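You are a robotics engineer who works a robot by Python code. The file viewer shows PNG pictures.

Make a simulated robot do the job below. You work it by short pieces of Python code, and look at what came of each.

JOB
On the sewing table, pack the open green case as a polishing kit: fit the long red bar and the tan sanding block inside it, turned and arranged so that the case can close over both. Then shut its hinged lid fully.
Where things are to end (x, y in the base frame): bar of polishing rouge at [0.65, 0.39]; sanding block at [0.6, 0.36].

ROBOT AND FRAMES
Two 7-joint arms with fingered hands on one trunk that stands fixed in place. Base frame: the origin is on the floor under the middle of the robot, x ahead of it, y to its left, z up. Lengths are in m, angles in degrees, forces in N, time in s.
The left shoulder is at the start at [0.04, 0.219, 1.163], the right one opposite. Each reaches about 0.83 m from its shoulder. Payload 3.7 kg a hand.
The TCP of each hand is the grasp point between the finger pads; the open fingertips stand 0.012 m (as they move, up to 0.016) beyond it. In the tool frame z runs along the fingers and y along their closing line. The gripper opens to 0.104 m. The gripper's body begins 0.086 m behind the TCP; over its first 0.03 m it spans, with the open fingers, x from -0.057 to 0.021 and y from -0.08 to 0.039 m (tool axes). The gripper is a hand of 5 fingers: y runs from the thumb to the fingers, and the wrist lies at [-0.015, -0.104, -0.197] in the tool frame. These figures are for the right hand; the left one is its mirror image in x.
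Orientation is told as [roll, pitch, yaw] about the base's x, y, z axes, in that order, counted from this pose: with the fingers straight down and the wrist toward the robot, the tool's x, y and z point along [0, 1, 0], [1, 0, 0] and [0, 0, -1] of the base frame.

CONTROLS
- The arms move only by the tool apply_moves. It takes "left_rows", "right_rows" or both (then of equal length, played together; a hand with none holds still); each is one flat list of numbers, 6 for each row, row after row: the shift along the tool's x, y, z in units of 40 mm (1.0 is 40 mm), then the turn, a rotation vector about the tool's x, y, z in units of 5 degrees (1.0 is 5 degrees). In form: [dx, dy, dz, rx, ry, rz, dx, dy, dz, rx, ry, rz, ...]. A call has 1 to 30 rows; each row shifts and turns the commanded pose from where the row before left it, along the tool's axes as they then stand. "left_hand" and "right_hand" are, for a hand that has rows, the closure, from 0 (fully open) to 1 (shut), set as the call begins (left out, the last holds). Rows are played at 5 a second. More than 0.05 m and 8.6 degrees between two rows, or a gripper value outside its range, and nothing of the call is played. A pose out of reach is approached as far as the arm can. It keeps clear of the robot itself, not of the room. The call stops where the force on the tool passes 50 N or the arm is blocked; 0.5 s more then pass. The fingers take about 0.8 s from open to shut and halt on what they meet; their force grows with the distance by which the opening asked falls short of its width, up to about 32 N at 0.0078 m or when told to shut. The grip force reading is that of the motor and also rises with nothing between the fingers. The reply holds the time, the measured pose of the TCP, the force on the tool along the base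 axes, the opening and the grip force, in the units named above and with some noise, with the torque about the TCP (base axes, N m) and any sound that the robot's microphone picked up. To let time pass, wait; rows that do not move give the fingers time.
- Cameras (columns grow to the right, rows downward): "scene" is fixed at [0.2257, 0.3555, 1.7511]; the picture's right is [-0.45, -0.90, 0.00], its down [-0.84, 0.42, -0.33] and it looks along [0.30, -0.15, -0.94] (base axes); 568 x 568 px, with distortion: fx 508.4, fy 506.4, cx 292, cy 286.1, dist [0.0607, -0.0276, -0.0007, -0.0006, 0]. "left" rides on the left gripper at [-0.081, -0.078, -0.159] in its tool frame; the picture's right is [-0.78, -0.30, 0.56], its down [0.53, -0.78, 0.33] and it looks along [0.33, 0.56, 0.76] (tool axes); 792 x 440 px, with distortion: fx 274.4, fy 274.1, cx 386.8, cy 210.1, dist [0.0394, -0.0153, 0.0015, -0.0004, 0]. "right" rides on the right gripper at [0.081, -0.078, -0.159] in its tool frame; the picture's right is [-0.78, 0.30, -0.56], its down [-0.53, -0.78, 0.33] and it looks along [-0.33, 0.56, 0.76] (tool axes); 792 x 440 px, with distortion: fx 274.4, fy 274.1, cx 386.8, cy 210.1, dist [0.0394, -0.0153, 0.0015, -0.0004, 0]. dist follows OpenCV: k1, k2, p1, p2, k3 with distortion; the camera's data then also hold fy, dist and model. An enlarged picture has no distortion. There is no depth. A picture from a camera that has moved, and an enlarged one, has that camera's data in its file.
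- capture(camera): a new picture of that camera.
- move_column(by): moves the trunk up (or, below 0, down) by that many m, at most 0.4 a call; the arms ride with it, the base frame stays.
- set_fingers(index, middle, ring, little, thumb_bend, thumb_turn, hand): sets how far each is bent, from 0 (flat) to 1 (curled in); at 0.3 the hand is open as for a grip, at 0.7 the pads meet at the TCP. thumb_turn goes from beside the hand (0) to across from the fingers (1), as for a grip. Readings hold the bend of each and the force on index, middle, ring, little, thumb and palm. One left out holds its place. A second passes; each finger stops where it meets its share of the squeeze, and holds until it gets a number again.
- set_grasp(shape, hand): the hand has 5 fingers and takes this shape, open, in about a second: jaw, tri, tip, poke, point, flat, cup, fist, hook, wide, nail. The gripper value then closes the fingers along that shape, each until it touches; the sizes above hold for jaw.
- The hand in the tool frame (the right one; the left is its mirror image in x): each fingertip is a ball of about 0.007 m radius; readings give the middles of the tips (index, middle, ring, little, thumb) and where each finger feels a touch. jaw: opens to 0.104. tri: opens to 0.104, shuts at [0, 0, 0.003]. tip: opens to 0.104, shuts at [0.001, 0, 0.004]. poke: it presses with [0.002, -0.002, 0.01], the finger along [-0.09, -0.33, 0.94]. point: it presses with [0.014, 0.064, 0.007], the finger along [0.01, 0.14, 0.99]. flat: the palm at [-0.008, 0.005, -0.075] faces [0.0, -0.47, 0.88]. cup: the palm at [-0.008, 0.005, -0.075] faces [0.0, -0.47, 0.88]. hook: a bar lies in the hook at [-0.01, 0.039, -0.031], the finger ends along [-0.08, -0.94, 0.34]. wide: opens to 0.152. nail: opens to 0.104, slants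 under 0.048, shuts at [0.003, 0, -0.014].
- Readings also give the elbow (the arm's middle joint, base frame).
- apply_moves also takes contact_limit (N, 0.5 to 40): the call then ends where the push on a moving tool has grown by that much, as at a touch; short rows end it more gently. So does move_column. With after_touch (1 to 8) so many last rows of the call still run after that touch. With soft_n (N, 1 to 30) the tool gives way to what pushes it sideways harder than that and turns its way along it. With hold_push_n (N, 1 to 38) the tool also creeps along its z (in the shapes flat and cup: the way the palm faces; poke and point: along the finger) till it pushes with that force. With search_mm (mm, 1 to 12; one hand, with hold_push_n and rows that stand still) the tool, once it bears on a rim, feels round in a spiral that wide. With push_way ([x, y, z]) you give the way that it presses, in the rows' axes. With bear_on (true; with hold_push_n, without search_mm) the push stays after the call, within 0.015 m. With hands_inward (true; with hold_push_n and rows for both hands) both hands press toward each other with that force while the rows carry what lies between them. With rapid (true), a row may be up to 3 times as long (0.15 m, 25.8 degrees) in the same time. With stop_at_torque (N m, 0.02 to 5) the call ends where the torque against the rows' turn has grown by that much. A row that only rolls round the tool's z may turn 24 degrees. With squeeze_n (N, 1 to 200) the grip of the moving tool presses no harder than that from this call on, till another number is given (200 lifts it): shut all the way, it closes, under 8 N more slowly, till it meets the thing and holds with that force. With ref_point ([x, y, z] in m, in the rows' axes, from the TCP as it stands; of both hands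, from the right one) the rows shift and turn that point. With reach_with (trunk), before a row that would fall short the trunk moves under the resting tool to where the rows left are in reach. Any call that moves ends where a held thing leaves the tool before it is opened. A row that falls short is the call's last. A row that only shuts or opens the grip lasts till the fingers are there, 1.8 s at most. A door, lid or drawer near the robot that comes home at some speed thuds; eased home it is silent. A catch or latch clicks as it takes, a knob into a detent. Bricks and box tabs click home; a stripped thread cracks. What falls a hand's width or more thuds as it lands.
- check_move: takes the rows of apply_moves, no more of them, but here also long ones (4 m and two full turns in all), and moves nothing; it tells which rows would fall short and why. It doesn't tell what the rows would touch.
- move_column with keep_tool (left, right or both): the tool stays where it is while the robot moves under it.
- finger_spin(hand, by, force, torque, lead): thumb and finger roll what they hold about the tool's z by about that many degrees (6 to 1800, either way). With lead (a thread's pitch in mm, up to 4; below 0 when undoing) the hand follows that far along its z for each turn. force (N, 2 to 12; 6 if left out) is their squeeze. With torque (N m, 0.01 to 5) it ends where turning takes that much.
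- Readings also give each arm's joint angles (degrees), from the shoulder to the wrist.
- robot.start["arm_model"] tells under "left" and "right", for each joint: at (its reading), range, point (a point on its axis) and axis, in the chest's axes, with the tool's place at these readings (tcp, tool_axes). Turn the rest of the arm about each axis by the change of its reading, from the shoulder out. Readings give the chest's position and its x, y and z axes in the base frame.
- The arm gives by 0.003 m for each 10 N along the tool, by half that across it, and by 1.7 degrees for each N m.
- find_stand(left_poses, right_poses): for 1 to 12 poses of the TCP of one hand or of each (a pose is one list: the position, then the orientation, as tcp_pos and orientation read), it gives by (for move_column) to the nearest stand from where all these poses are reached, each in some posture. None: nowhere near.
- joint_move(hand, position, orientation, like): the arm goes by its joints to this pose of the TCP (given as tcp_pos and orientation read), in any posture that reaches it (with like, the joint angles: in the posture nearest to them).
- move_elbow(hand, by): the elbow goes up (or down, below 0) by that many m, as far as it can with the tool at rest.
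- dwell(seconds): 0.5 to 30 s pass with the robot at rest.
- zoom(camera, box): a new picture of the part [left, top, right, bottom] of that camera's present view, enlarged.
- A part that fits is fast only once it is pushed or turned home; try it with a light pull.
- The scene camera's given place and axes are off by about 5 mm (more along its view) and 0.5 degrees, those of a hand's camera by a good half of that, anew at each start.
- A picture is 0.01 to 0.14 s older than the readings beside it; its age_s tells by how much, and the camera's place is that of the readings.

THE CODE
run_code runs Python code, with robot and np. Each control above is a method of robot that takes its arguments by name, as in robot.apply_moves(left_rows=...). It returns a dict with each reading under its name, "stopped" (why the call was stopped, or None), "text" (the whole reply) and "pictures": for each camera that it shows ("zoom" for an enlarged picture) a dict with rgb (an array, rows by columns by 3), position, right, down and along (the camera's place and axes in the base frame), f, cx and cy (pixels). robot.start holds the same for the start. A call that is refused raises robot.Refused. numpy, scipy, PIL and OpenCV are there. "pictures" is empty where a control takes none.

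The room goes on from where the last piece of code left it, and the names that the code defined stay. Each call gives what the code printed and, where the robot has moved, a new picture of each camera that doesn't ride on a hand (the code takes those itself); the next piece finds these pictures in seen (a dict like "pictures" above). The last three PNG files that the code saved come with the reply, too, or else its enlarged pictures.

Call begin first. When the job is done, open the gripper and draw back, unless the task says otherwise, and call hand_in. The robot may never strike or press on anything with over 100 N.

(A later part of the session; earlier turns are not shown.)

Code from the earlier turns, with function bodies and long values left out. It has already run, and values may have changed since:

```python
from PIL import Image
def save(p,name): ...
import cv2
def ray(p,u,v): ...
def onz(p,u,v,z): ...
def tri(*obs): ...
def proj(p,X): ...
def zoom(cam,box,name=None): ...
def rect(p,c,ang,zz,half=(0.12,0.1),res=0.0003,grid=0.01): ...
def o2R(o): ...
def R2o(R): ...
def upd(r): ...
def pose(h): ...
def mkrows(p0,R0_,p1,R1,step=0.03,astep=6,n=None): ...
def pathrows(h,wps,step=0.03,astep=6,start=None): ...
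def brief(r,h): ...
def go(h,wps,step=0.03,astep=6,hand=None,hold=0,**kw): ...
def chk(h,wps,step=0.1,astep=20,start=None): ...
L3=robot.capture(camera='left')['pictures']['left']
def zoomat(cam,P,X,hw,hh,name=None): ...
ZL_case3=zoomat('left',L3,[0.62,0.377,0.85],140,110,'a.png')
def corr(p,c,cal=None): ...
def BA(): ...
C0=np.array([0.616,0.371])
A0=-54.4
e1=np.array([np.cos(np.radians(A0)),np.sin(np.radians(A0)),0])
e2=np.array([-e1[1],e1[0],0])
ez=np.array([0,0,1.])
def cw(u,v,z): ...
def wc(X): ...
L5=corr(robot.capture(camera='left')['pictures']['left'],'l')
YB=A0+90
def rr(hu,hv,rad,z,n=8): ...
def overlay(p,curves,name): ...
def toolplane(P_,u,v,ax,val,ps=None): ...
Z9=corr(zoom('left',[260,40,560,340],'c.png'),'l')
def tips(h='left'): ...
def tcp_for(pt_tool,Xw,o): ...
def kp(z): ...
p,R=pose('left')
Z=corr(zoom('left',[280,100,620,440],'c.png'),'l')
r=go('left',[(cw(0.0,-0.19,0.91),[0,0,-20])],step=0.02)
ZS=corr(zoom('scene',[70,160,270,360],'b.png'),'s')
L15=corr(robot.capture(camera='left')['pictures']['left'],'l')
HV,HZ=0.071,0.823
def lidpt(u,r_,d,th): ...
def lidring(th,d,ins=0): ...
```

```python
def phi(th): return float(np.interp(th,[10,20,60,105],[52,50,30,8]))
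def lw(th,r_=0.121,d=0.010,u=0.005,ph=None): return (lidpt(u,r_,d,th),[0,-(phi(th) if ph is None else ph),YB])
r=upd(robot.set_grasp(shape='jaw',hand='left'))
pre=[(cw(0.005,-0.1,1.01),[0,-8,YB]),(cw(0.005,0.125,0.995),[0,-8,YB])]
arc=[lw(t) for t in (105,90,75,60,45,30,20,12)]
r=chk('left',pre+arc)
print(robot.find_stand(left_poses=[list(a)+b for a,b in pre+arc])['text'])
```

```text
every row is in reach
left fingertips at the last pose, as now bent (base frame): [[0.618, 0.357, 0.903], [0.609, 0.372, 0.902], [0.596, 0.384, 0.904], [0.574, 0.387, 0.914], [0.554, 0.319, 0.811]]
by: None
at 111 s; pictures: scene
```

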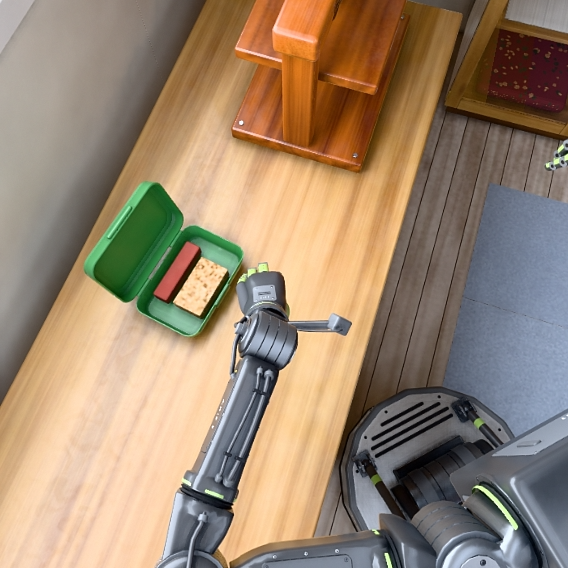

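```python
def phi(th): return float(np.interp(th,[10,20,60,108],[50,48,30,10]))
FT=np.array([0.005,0.0228,0.004])
def lw(th,r_=0.118,d=0.029,u=0.0,ph=None):
    o=[0,-(phi(th) if ph is None else ph),YB];return (tcp_for(FT,lidpt(u,r_,d,th),o),o)
p0,o0=lw(108);print(wc(p0))
hov=cw(0.005,wc(p0)[1],0.995)
r=chk('left',[(cw(0.005,-0.1,1.0),o0),(hov,o0),lw(108),lw(90),lw(70),lw(50),lw(30),lw(15)])
r=go('left',[(cw(0.005,-0.1,1.0),o0),(hov,o0)],step=0.02,astep=4,hand=0.33,hold=1)
print(tips())
L16=corr(robot.capture(camera='left')['pictures']['left'],'l');overlay(L16,[lidring(105,0)],'a.png')
```

```text
[0.005  0.1119 0.9262]
every row is in reach
left fingertips at the last pose, as now bent (base frame): [[0.613, 0.354, 0.91], [0.604, 0.368, 0.909], [0.592, 0.381, 0.912], [0.57, 0.383, 0.923], [0.545, 0.312, 0.822]]
t 118.7 stopped None | left [0.7098, 0.4303, 0.9966] [-0.3, -9.7, 35.3] F [-1.1, 0.0, -0.3] w 0.0724 gf 0.1 ff [0.0, 0.1, 0.0, 0.0, 0.0, 0.0] q [105.7, 36.2, -102.1, 45.9, 66.6, -64.0, 50.5] elb [0.2985, 0.3915, 1.1363]
    ["left joints allow a turn about the tool's z of: [50.0, -30.0]"]
[[ 0.0127  0.1533  1.    ]
 [-0.0049  0.1525  1.    ]
 [-0.0215  0.1535  1.0036]
 [-0.0368  0.152   1.0163]
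 [ 0.0063  0.0685  0.987 ]]
at 119 s; pictures: scene, a.png
```

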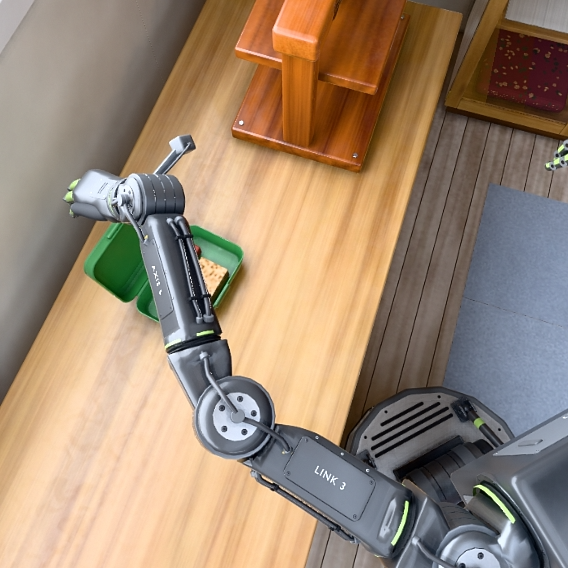

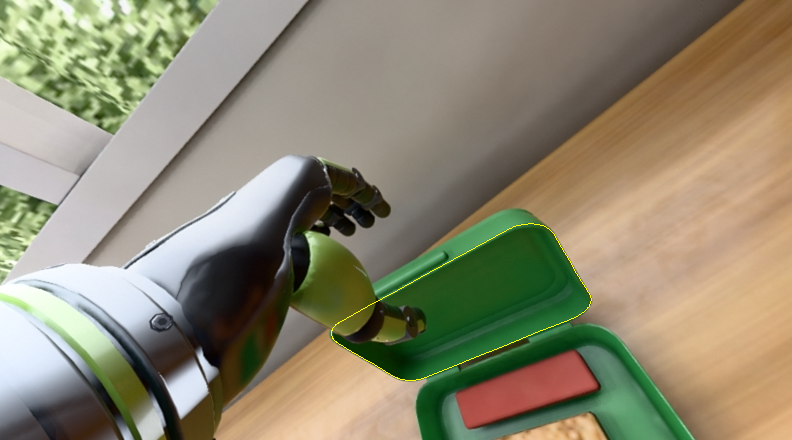

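```python
r=go('left',[(p0,o0)],step=0.006,contact_limit=2.5)
r=upd(robot.apply_moves(left_rows=[0]*6*3,left_hand=0.55,squeeze_n=3));brief(r,'left')
r=upd(robot.apply_moves(left_rows=[0]*6*3,left_hand=0.70));brief(r,'left')
print(tips(),r['left_fingertips'])
L17=corr(robot.capture(camera='left')['pictures']['left'],'l');overlay(L17,[lidring(105,0),rr(0.104,0.068,0.024,0.822)],'a.png')
Z=zoom('left',[280,130,560,370],'b.png')
```

```text
t 121.8 stopped None | left [0.7105, 0.4339, 0.9259] [0.0, -10.0, 35.8] F [-0.4, -0.3, -1.3] w 0.0724 gf 0.0 ff [0.0, 0.0, 0.1, 0.0, 0.0, 0.0] q [100.7, 38.3, -106.2, 50.3, 63.8, -58.2, 58.4] elb [0.2969, 0.4023, 1.1121]
    ["left joints allow a turn about the tool's z of: [60.0, -40.0]"]
t 123.2 stopped None | left [0.7104, 0.4322, 0.9243] [0.0, -10.1, 35.7] F [-0.1, 1.2, -0.4] w 0.046 gf 0.1 ff [0.0, 0.1, 0.0, 0.0, 0.0, 0.1] q [100.7, 38.3, -106.2, 50.5, 63.8, -58.2, 58.6] elb [0.2969, 0.4023, 1.1121]
    ["left joints allow a turn about the tool's z of: [60.0, -40.0]"]
t 124.5 stopped None | left [0.7104, 0.4323, 0.9243] [0.0, -10.0, 35.7] F [0.3, 0.2, 1.0] w 0.0307 gf 0.1 ff [0.1, 0.0, 0.0, 0.3, 0.0, 0.0] q [100.7, 38.3, -106.2, 50.5, 63.8, -58.2, 58.5] elb [0.2969, 0.4023, 1.1121]
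    ["left joints allow a turn about the tool's z of: [60.0, -40.0]"]
[[ 0.0106  0.1357  0.9239]
 [-0.0061  0.1363  0.9246]
 [-0.0224  0.1357  0.9291]
 [-0.0375  0.1356  0.941 ]
 [ 0.0055  0.0896  0.918 ]] [[-0.0055, 0.0228, 0.0044], [0.0112, 0.0236, 0.0039], [0.0275, 0.0238, -0.0007], [0.0426, 0.0258, -0.0124], [-0.0004, -0.0236, 0.0022]]
at 125 s; pictures: scene, a.png, b.png
```

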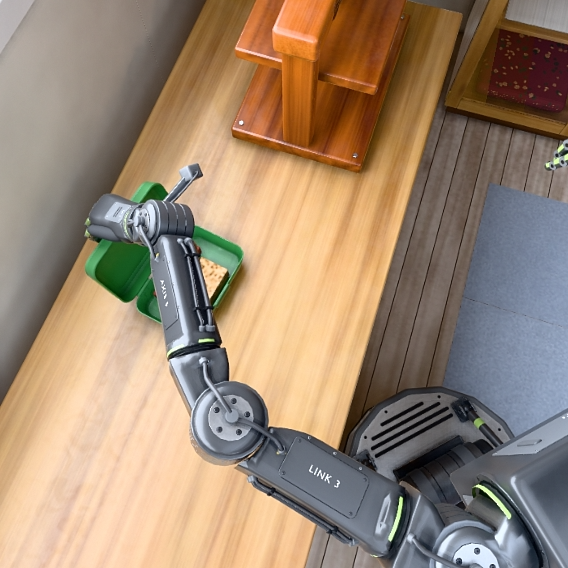

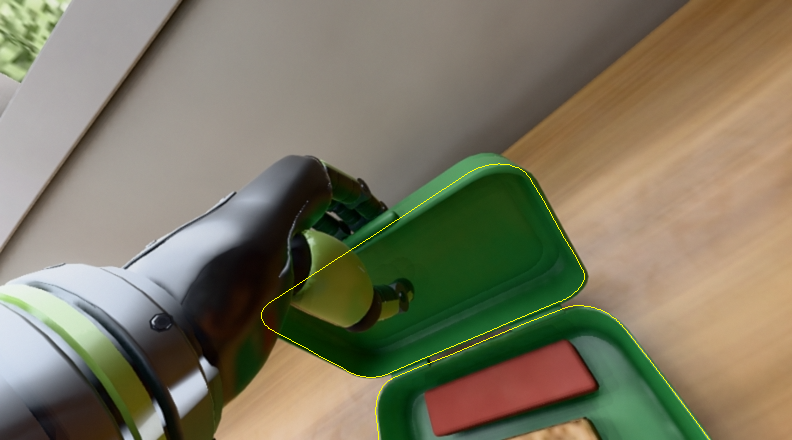

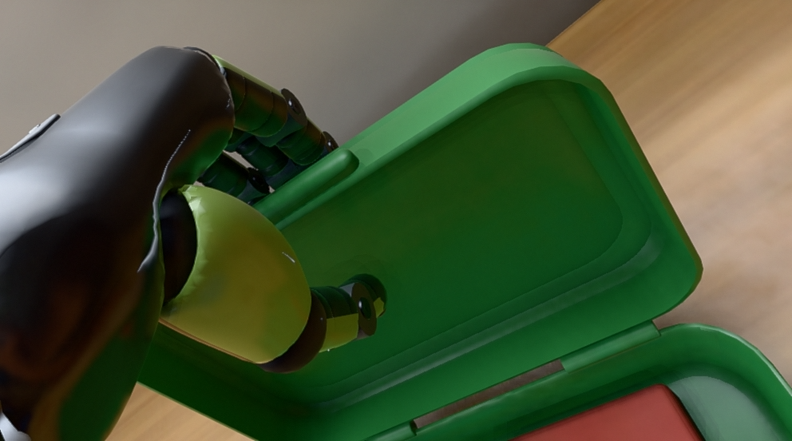

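```python
r=go('left',[lw(t) for t in range(105,79,-5)],step=0.006,astep=2,contact_limit=4)
print(tips())
L18=corr(robot.capture(camera='left')['pictures']['left'],'l');overlay(L18,[lidring(80,0),rr(0.104,0.068,0.024,0.822)],'a.png')
```

```text
t 127.5 stopped None | left [0.6661, 0.4012, 0.9389] [0.0, -21.7, 35.7] F [0.4, 0.2, 0.5] w 0.0309 gf 0.1 ff [0.0, 0.0, 0.0, 0.0, 0.0, 0.0] q [106.2, 48.6, -111.5, 82.1, 42.8, -65.9, 84.1] elb [0.2537, 0.4471, 1.1203]
    ["left joints allow a turn about the tool's z of: [50.0, -80.0]"]
[[ 0.0101  0.0811  0.9432]
 [-0.0066  0.0817  0.944 ]
 [-0.0229  0.0801  0.9484]
 [-0.0384  0.0772  0.9596]
 [ 0.005   0.0372  0.9281]]
at 128 s; pictures: scene, a.png
```

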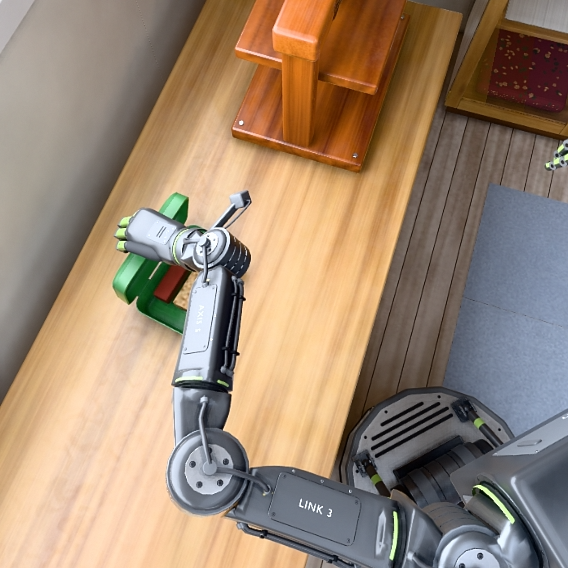

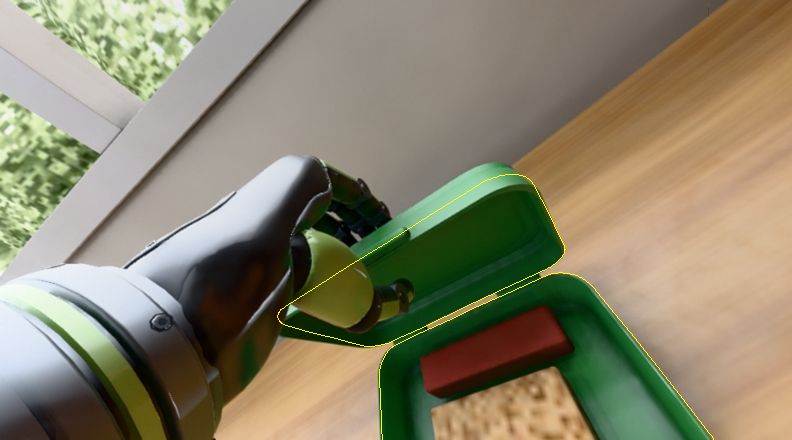

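```python
r=go('left',[lw(t) for t in range(75,39,-5)],step=0.006,astep=2,contact_limit=4)
print(tips())
L19=corr(robot.capture(camera='left')['pictures']['left'],'l');overlay(L19,[lidring(40,0),lidring(30,0),rr(0.104,0.068,0.024,0.822)],'a.png')
Z=zoom('left',[280,130,560,370],'b.png')
```

```text
t 131.5 stopped None | left [0.6016, 0.3548, 0.9113] [0.0, -39.0, 35.6] F [1.1, 0.0, -1.4] w 0.031 gf 0.1 ff [0.1, 0.0, 0.1, 0.0, 0.3, 0.0] q [100.8, 52.2, -116.8, 108.0, 13.9, -85.2, 108.8] elb [0.2464, 0.4598, 1.0948]
    ["left joints allow a turn about the tool's z of: [70.0, -90.0]"]
[[ 0.0103 -0.0007  0.9222]
 [-0.0064 -0.0003  0.9231]
 [-0.0227 -0.0031  0.9268]
 [-0.0382 -0.0092  0.9367]
 [ 0.0052 -0.0381  0.8947]]
at 132 s; pictures: scene, a.png, b.png
```

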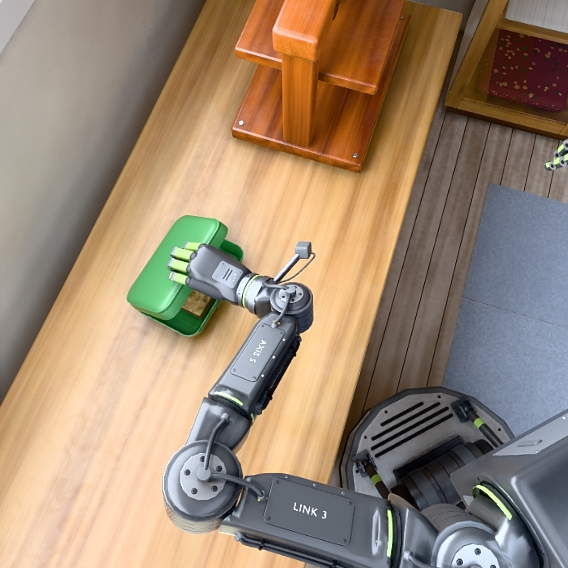

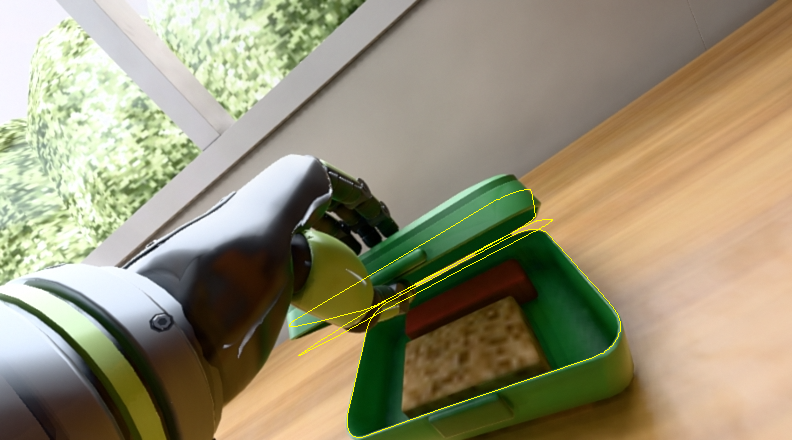

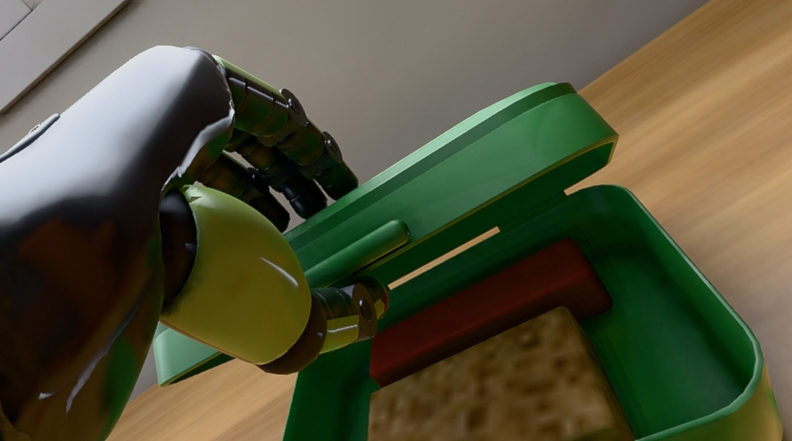

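```python
r=upd(robot.apply_moves(left_rows=[0]*6*3,left_hand=0.57));brief(r,'left');print(tips())
TT=np.array(r['left_fingertips'][4]);print(TT)
def tw(a,r_=0.131,ph=45):
    o=[0,-ph,YB];return (tcp_for(TT,lidpt(0.003,r_,0,a),o),o)
r=go('left',[tw(27,ph=42),tw(22,ph=45),tw(17,ph=48),tw(12,ph=50)],step=0.004,astep=1.5,contact_limit=3)
print(tips())
L20=corr(robot.capture(camera='left')['pictures']['left'],'l');overlay(L20,[lidring(12,0),rr(0.104,0.068,0.024,0.822)],'a.png')
Z=zoom('left',[280,170,560,410],'b.png')
```

```text
t 132.7 stopped None | left [0.6017, 0.3548, 0.9115] [0.0, -39.1, 35.5] F [0.0, -0.8, -0.4] w 0.0439 gf 0.0 ff [0.0, 0.0, 0.0, 0.0, 0.3, 0.0] q [100.9, 52.2, -116.8, 108.0, 13.9, -85.2, 108.7] elb [0.248, 0.4597, 1.095]
    ["left joints allow a turn about the tool's z of: [70.0, -90.0]"]
[[ 0.0114  0.0048  0.9263]
 [-0.0062  0.0042  0.9264]
 [-0.0234  0.0021  0.9302]
 [-0.0379 -0.003   0.9411]
 [ 0.0045 -0.0432  0.89  ]]
[ 0.0003 -0.0307  0.0027]
t 135.5 stopped None | left [0.5862, 0.3443, 0.875] [0.1, -50.0, 35.4] F [-0.8, 0.0, -0.2] w 0.0428 gf 0.0 ff [0.0, 0.0, 0.0, 0.0, 0.4, 0.0] q [93.8, 48.7, -122.7, 109.4, -1.8, -95.1, 119.3] elb [0.2618, 0.4462, 1.0646]
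    ["left joints allow a turn about the tool's z of: [90.0, -60.0]"]
[[ 0.0109 -0.0172  0.8944]
 [-0.0067 -0.0177  0.8944]
 [-0.0239 -0.0205  0.8977]
 [-0.0384 -0.0276  0.9075]
 [ 0.0048 -0.0557  0.8498]]
at 135 s; pictures: scene, a.png, b.png
```

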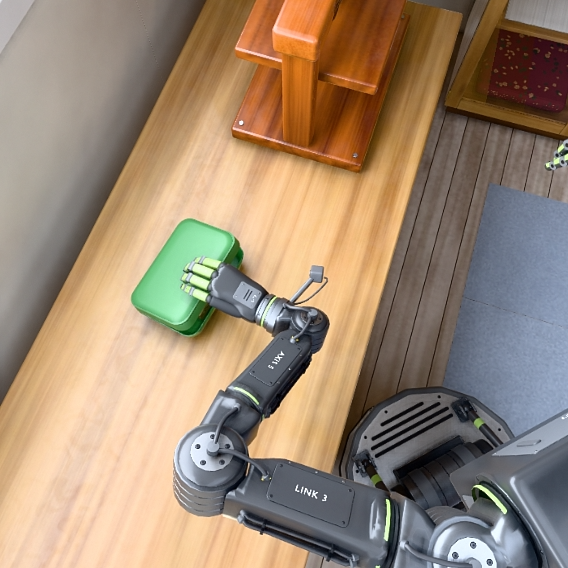

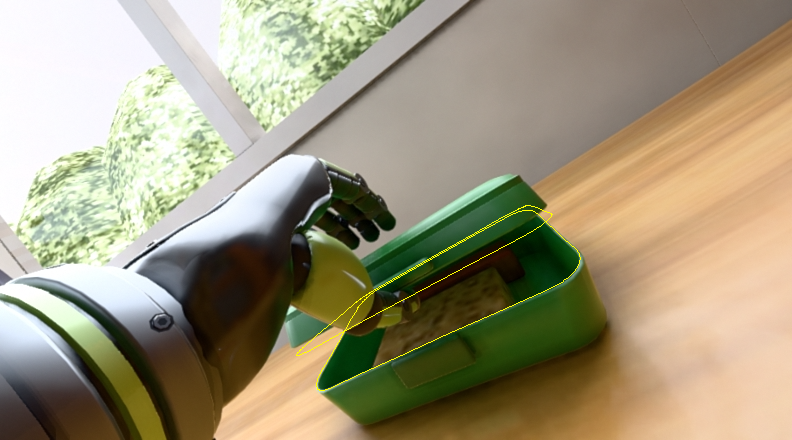

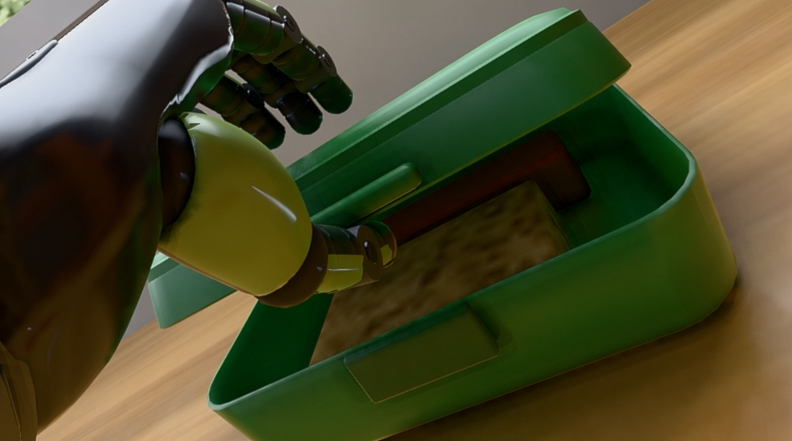

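```python
o=[0,-50,YB]
def tv(v,z): return (tcp_for(TT,cw(0.003,v,z),o),o)
r=go('left',[tv(-0.062,0.8345)],step=0.003,contact_limit=2.5)
print(tips()[4])
if not r['stopped']:
    r=go('left',[tv(-0.072,0.833),tv(-0.081,0.829),tv(-0.092,0.826)],step=0.0015,contact_limit=2.5)
print(tips())
L21=corr(robot.capture(camera='left')['pictures']['left'],'l');overlay(L21,[rr(0.104,0.068,0.024,0.822)],'a.png')
Z=zoom('left',[280,150,600,410],'b.png')
```

```text
t 137.0 stopped None | left [0.581, 0.343, 0.8581] [0.2, -49.9, 35.8] F [-1.1, -0.1, -0.8] w 0.0441 gf 0.0 ff [0.1, 0.0, 0.0, 0.0, 0.4, 0.0] q [91.5, 47.4, -123.6, 108.6, -2.7, -96.8, 121.6] elb [0.2651, 0.4412, 1.0613]
    ["left joints allow a turn about the tool's z of: [90.0, -60.0]"]
[ 0.0036 -0.0618  0.8335]
t 141.8 stopped None | left [0.5576, 0.3243, 0.8515] [-0.3, -50.2, 35.8] F [0.4, 0.5, -0.5] w 0.0441 gf 0.0 ff [0.1, 0.0, 0.0, 0.0, 0.0, 0.0] q [89.3, 47.1, -123.1, 113.4, -4.5, -102.3, 122.2] elb [0.2672, 0.441, 1.0506]
    ["left joints allow a turn about the tool's z of: [100.0, -50.0]", 'heard: click']
[[ 0.0104 -0.0522  0.871 ]
 [-0.0072 -0.0527  0.8709]
 [-0.0244 -0.0556  0.8742]
 [-0.0389 -0.0627  0.8838]
 [ 0.0037 -0.0917  0.8262]]
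at 142 s; pictures: scene, a.png, b.png
```

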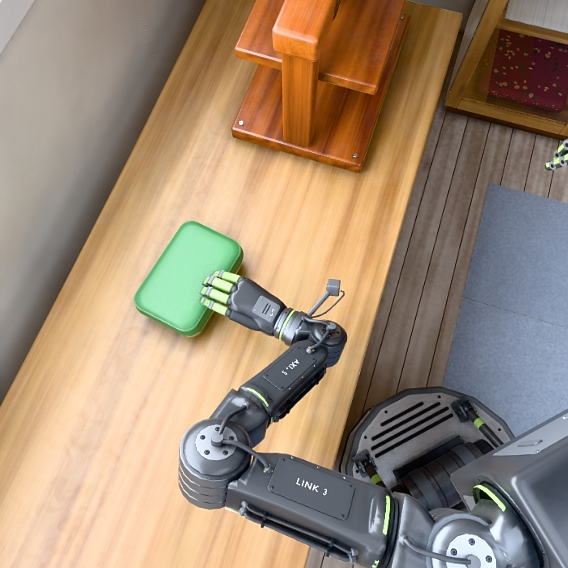

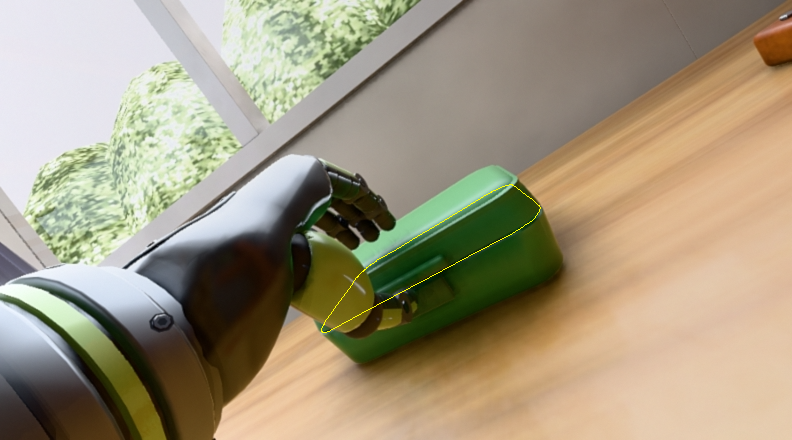

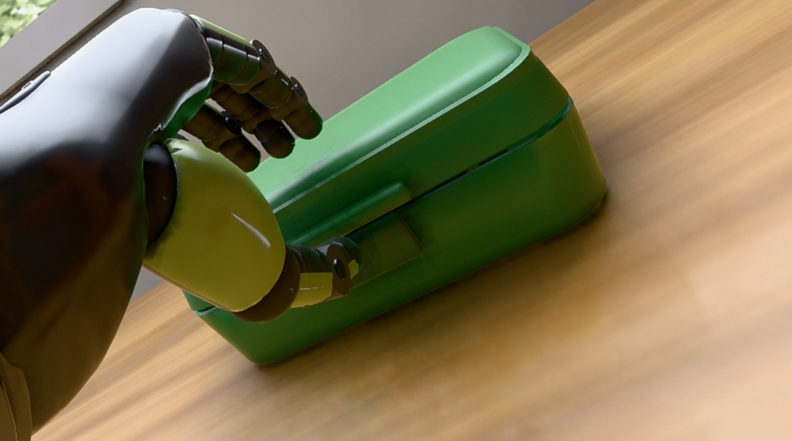

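```python
Za=corr(zoom('left',[440,180,570,280],'a.png'),'l')
p,_=pose('left')
r=go('left',[(p-0.012*e2+0.015*ez,None)],step=0.01,hand=0.33)
MT=np.array(r['left_fingertips'][1]);o=[0,-30,YB]
r=go('left',[(tcp_for(MT,cw(-0.003,-0.044,0.878),o),o)],step=0.01,astep=3)
print(tips())
r=go('left',[(tcp_for(MT,cw(-0.003,-0.044,0.846),o),o)],step=0.0015,contact_limit=7)
print(tips())
r=upd(robot.dwell(seconds=0.6));brief(r,'left')
L22=corr(robot.capture(camera='left')['pictures']['left'],'l');save(L22,'b.png')
Zb=corr(zoomat('left',L22,cw(0.06,-0.06,0.822),80,55,'c.png'),'l')
```

```text
t 143.2 stopped None | left [0.5486, 0.3198, 0.8659] [-0.3, -50.2, 35.8] F [-0.1, 0.9, 0.5] w 0.0699 gf 0.1 ff [0.0, 0.0, 0.0, 0.0, 0.0, 0.1] q [91.8, 47.3, -123.7, 116.7, -3.0, -104.5, 121.5] elb [0.2685, 0.4418, 1.0617]
    ["left joints allow a turn about the tool's z of: [100.0, -20.0]"]
t 145.0 stopped None | left [0.553, 0.3149, 0.8598] [-0.2, -29.8, 35.7] F [0.2, 0.1, -0.6] w 0.0699 gf 0.0 ff [0.1, 0.1, 0.0, 0.0, 0.0, 0.0] q [96.0, 51.7, -114.4, 115.6, 19.6, -90.7, 111.7] elb [0.2522, 0.4576, 1.0799]
    ["left joints allow a turn about the tool's z of: [80.0, -70.0]"]
[[ 0.0149 -0.0454  0.8772]
 [-0.0022 -0.0452  0.8771]
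 [-0.02   -0.0464  0.8804]
 [-0.0334 -0.0531  0.8911]
 [ 0.0093 -0.1195  0.8362]]
t 148.9 stopped stopped in row 17 (left hand): the force on the tool changed by as much as was asked; the commanded pose now lies on the row's line, as far along as the tool got | left [0.5523, 0.3149, 0.8435] [0.0, -30.7, 35.5] F [-0.2, -0.4, 3.3] w 0.0692 gf 0.0 ff [0.1, 3.9, 0.0, 0.1, 0.0, 0.0] q [94.8, 50.7, -116.5, 114.8, 17.3, -90.6, 114.1] elb [0.2529, 0.4533, 1.0746]
    ["left joints allow a turn about the tool's z of: [80.0, -70.0]", "stopped in row 17 (left hand): the force on the tool changed by as much as was asked; the commanded pose now lies on the row's line, as far along as the tool got"]
[[ 0.0149 -0.048   0.8603]
 [-0.0025 -0.046   0.8614]
 [-0.0203 -0.0472  0.8647]
 [-0.0336 -0.0541  0.8754]
 [ 0.0088 -0.1197  0.8193]]
t 149.6 stopped None | left [0.552, 0.3149, 0.8435] [0.2, -30.5, 35.3] F [0.6, 0.2, 5.1] w 0.0697 gf 0.1 ff [0.1, 4.2, 0.1, 0.0, 0.0, 0.0] q [94.9, 50.7, -116.4, 114.8, 17.7, -90.6, 113.8] elb [0.2529, 0.4533, 1.0746]
at 150 s; pictures: scene, a.png, b.png, c.png
```

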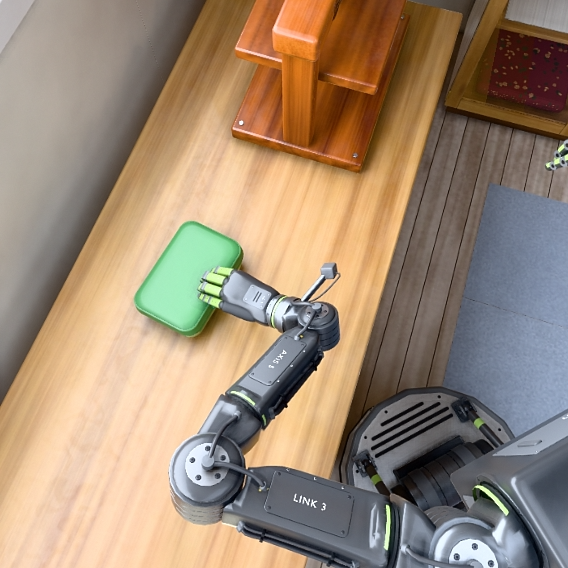

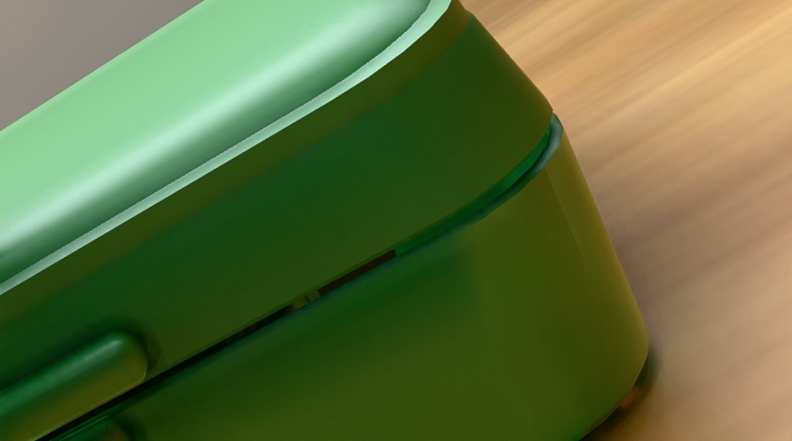

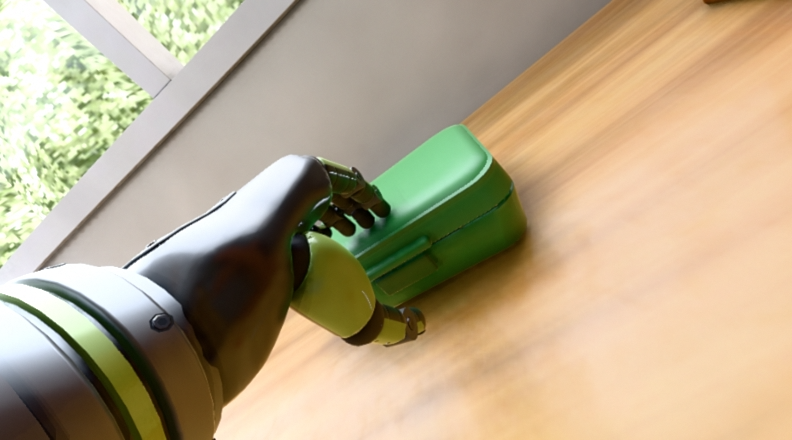

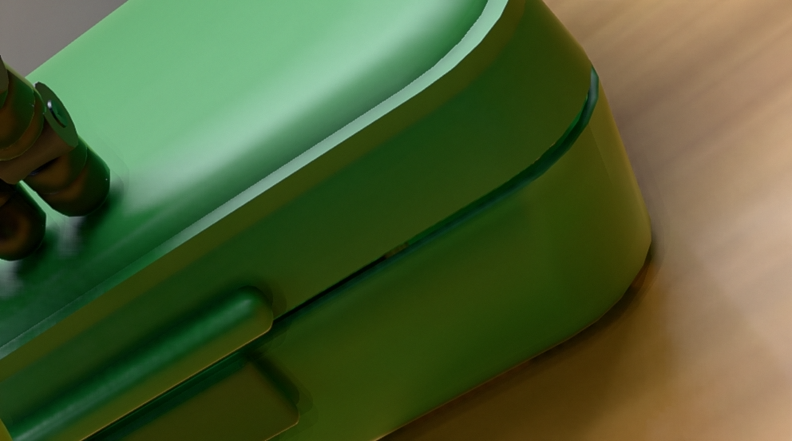

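```python
def front(p_,name):
    us=np.arange(-0.02,0.11,0.00016);zs=np.arange(0.86,0.775,-0.00016)
    U,Zz=np.meshgrid(us,zs);X=cw(0,-0.068,0)+U[...,None]*e1+Zz[...,None]*ez
    q=proj(p_,X.reshape(-1,3)).reshape(U.shape+(2,)).astype(np.float32)
    im=cv2.remap(np.asarray(p_['rgb']).astype(np.uint8),q[...,0],q[...,1],cv2.INTER_CUBIC)
    im=(255*(im/255.)**0.6).astype(np.uint8);Image.fromarray(im).save(name)
front(Zb,'a.png')
p,_=pose('left')
r=go('left',[(p-0.008*ez,None)],step=0.0008,contact_limit=10)
r=upd(robot.dwell(seconds=0.6));brief(r,'left');print(tips())
L23=corr(robot.capture(camera='left')['pictures']['left'],'l')
Zc=corr(zoomat('left',L23,cw(0.06,-0.06,0.822),80,55,'c.png'),'l');front(Zc,'b.png')
```

```text
t 152.2 stopped None | left [0.5512, 0.3141, 0.841] [0.1, -31.4, 35.6] F [-0.3, 0.2, 11.1] w 0.0697 gf 0.0 ff [1.1, 10.1, 0.0, 0.0, 0.0, 0.0] q [94.1, 50.4, -116.5, 114.6, 16.3, -91.2, 114.6] elb [0.255, 0.4543, 1.0711]
    ["left joints allow a turn about the tool's z of: [80.0, -70.0]"]
t 152.8 stopped None | left [0.551, 0.3141, 0.8414] [0.1, -31.5, 35.6] F [-1.6, 0.5, 11.8] w 0.0715 gf 0.0 ff [1.7, 10.1, 0.0, 0.0, 0.0, 0.0] q [94.1, 50.3, -116.5, 114.7, 16.2, -91.3, 114.6] elb [0.255, 0.4543, 1.0711]
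[[ 0.0144 -0.0478  0.8594]
 [-0.0028 -0.0475  0.8604]
 [-0.0205 -0.0491  0.8632]
 [-0.0321 -0.0556  0.8738]
 [ 0.0087 -0.1209  0.8167]]
at 153 s; pictures: scene, a.png, c.png, b.png
```

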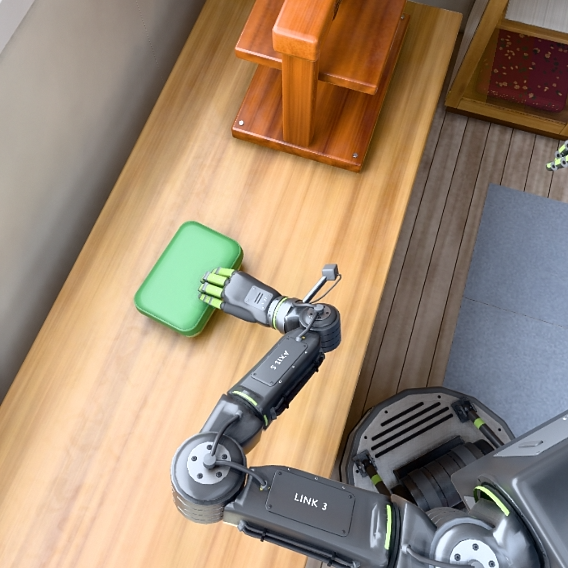

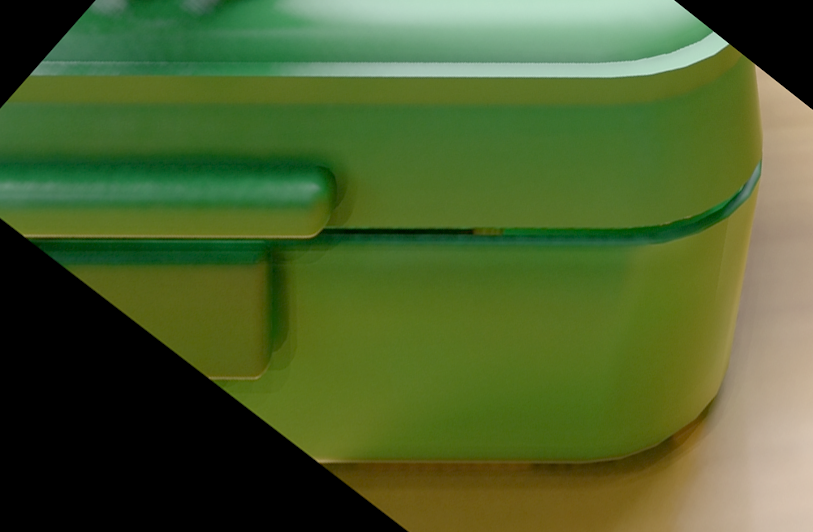

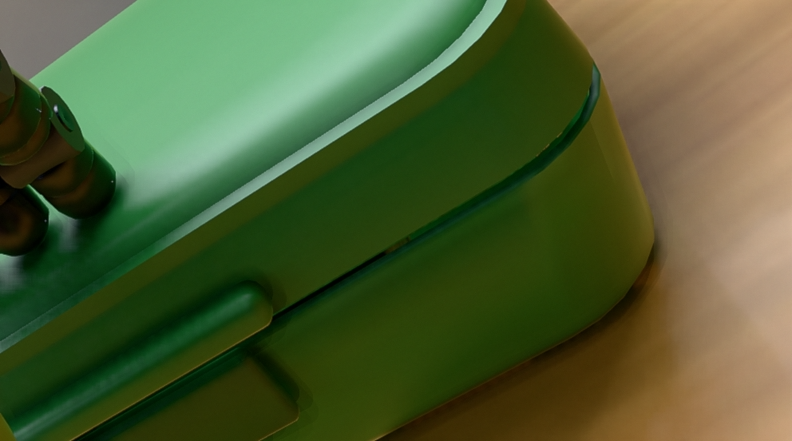

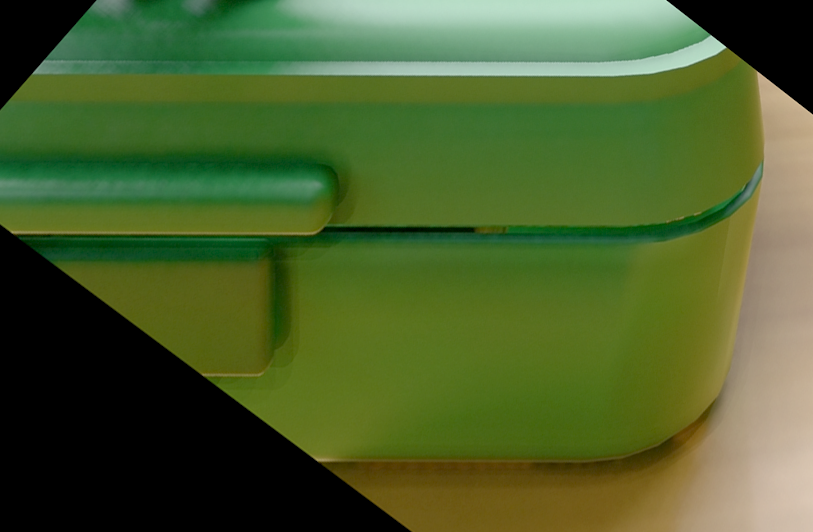

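```python
print('spools',onz(corr(L3,'l'),172,208,0.778),onz(L5,120,192,0.778),'machine',onz(L5,100,225,0.778))
p,_=pose('left')
r=go('left',[(p+0.06*ez-0.01*e2,None)],step=0.012)
wp=[(cw(-0.10,-0.12,0.93),[0,-15,0]),(cw(-0.16,-0.0,0.90),[0,-20,A0])]
chk('left',wp)
r=go('left',wp,step=0.02,astep=5)
L24=corr(robot.capture(camera='left')['pictures']['left'],'l');save(L24,'b.png')
Zd=corr(zoomat('left',L24,cw(-0.104,0,0.822),90,60,'c.png'),'l')
```

```text
spools [0.1281 1.0011 0.778 ] [0.1186 1.0271 0.778 ] machine [0.0176 1.0051 0.778 ]
t 154.4 stopped None | left [0.5443, 0.3101, 0.8951] [0.1, -30.0, 35.3] F [-0.4, -0.2, -0.6] w 0.0694 gf 0.2 ff [0.0, 0.0, 0.0, 0.1, 0.0, 0.1] q [101.0, 52.6, -113.0, 118.9, 24.0, -93.4, 108.5] elb [0.2414, 0.4609, 1.0902]
    ["left joints allow a turn about the tool's z of: [260.0, -70.0]"]
every row is in reach
left fingertips at the last pose, as now bent (base frame): [[0.542, 0.464, 0.91], [0.556, 0.474, 0.91], [0.57, 0.484, 0.914], [0.579, 0.496, 0.925], [0.5, 0.533, 0.882]]
t 159.4 stopped None | left [0.5245, 0.5001, 0.9006] [-0.3, -19.9, -54.3] F [0.1, 0.4, 0.2] w 0.0694 gf 0.1 ff [0.0, 0.1, 0.1, 0.0, 0.1, 0.1] q [95.8, 66.9, -105.6, 43.0, 156.3, -77.9, -88.3] elb [0.1813, 0.5039, 1.0744]
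    ["left joints allow a turn about the tool's z of: [10.0, -210.0]"]
at 159 s; pictures: scene, b.png, c.png
```

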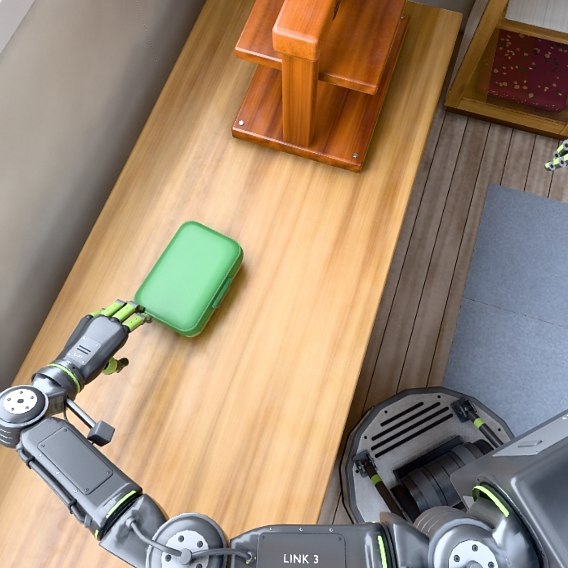

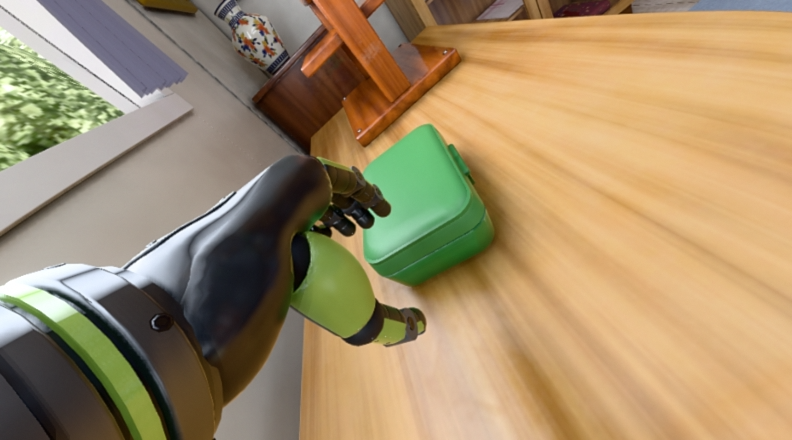

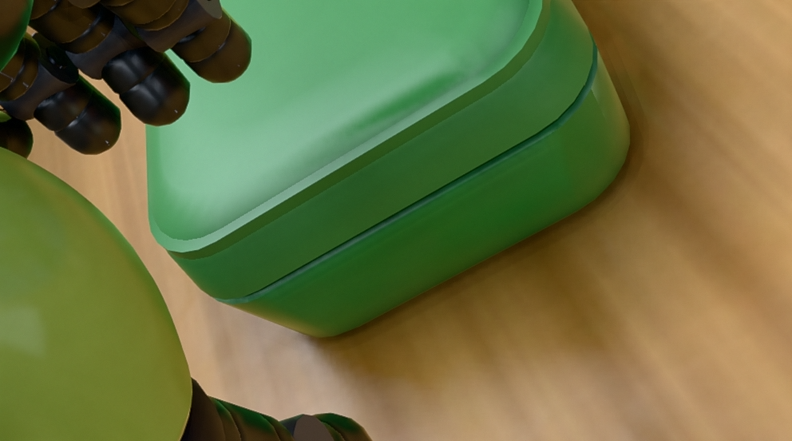

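```python
vs=np.arange(0.08,-0.08,-0.00016);zs=np.arange(0.86,0.775,-0.00016)
V,Zz=np.meshgrid(vs,zs);X=cw(-0.104,0,0)+V[...,None]*e2+Zz[...,None]*ez
q=proj(Zd,X.reshape(-1,3)).reshape(V.shape+(2,)).astype(np.float32)
im=cv2.remap(np.asarray(Zd['rgb']).astype(np.uint8),q[...,0],q[...,1],cv2.INTER_CUBIC)
Image.fromarray((255*(im/255.)**0.7).astype(np.uint8)).save('a.png')
wp=[([0.45,0.50,0.97],[0,-10,-40]),([0.36,0.42,1.0],[0,0,0])]
chk('left',wp)
r=go('left',wp,step=0.02,astep=5,hand=0.0)
ZE=corr(zoom('scene',[110,200,270,360]),'s');overlay(ZE,[rr(0.104,0.068,0.024,0.822)],'b.png')
print('bar',cw(0.006,0.039,0.795),'block',cw(-0.001,-0.020,0.795))
```

```text
every row is in reach
left fingertips at the last pose, as now bent (base frame): [[0.401, 0.414, 0.994], [0.401, 0.431, 0.994], [0.402, 0.448, 0.998], [0.401, 0.462, 1.01], [0.316, 0.42, 0.995]]
t 163.2 stopped None | left [0.3575, 0.4205, 0.9987] [0.1, -0.5, -0.1] F [0.2, -0.2, 0.7] w 0.0995 gf 0.0 ff [0.0, 0.0, 0.0, 0.0, 0.1, 0.0] q [116.6, 98.2, -85.0, 122.5, 88.1, -84.3, 24.3] elb [0.0156, 0.5365, 1.0539]
    ["left joints allow a turn about the tool's z of: [140.0, -60.0]"]
bar [0.6512 0.3888 0.795 ] block [0.5992 0.3602 0.795 ]
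at 163 s; pictures: scene, a.png, b.png
```

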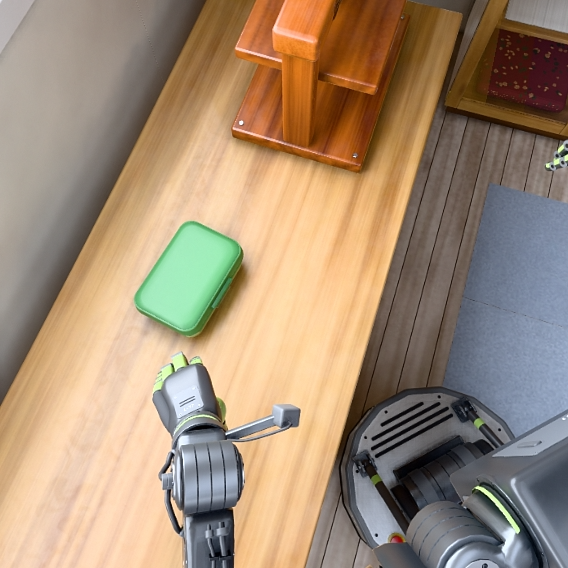

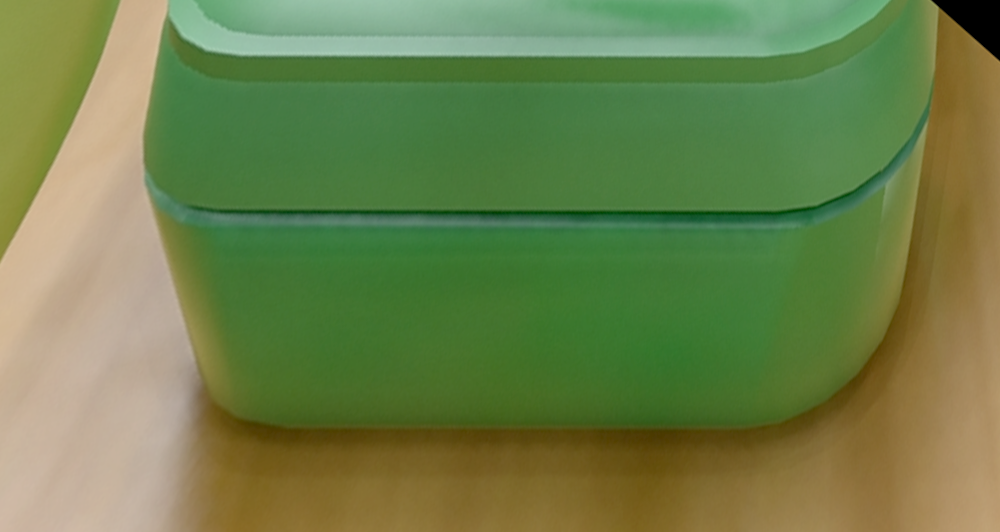

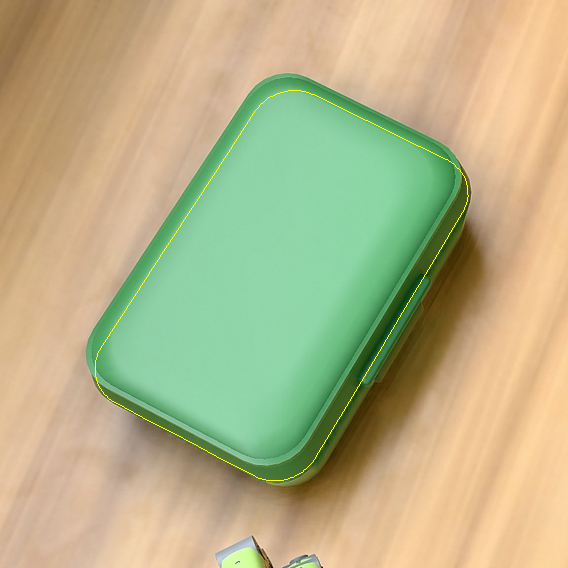

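Request:
hand_in()

```text
Handed in.
```

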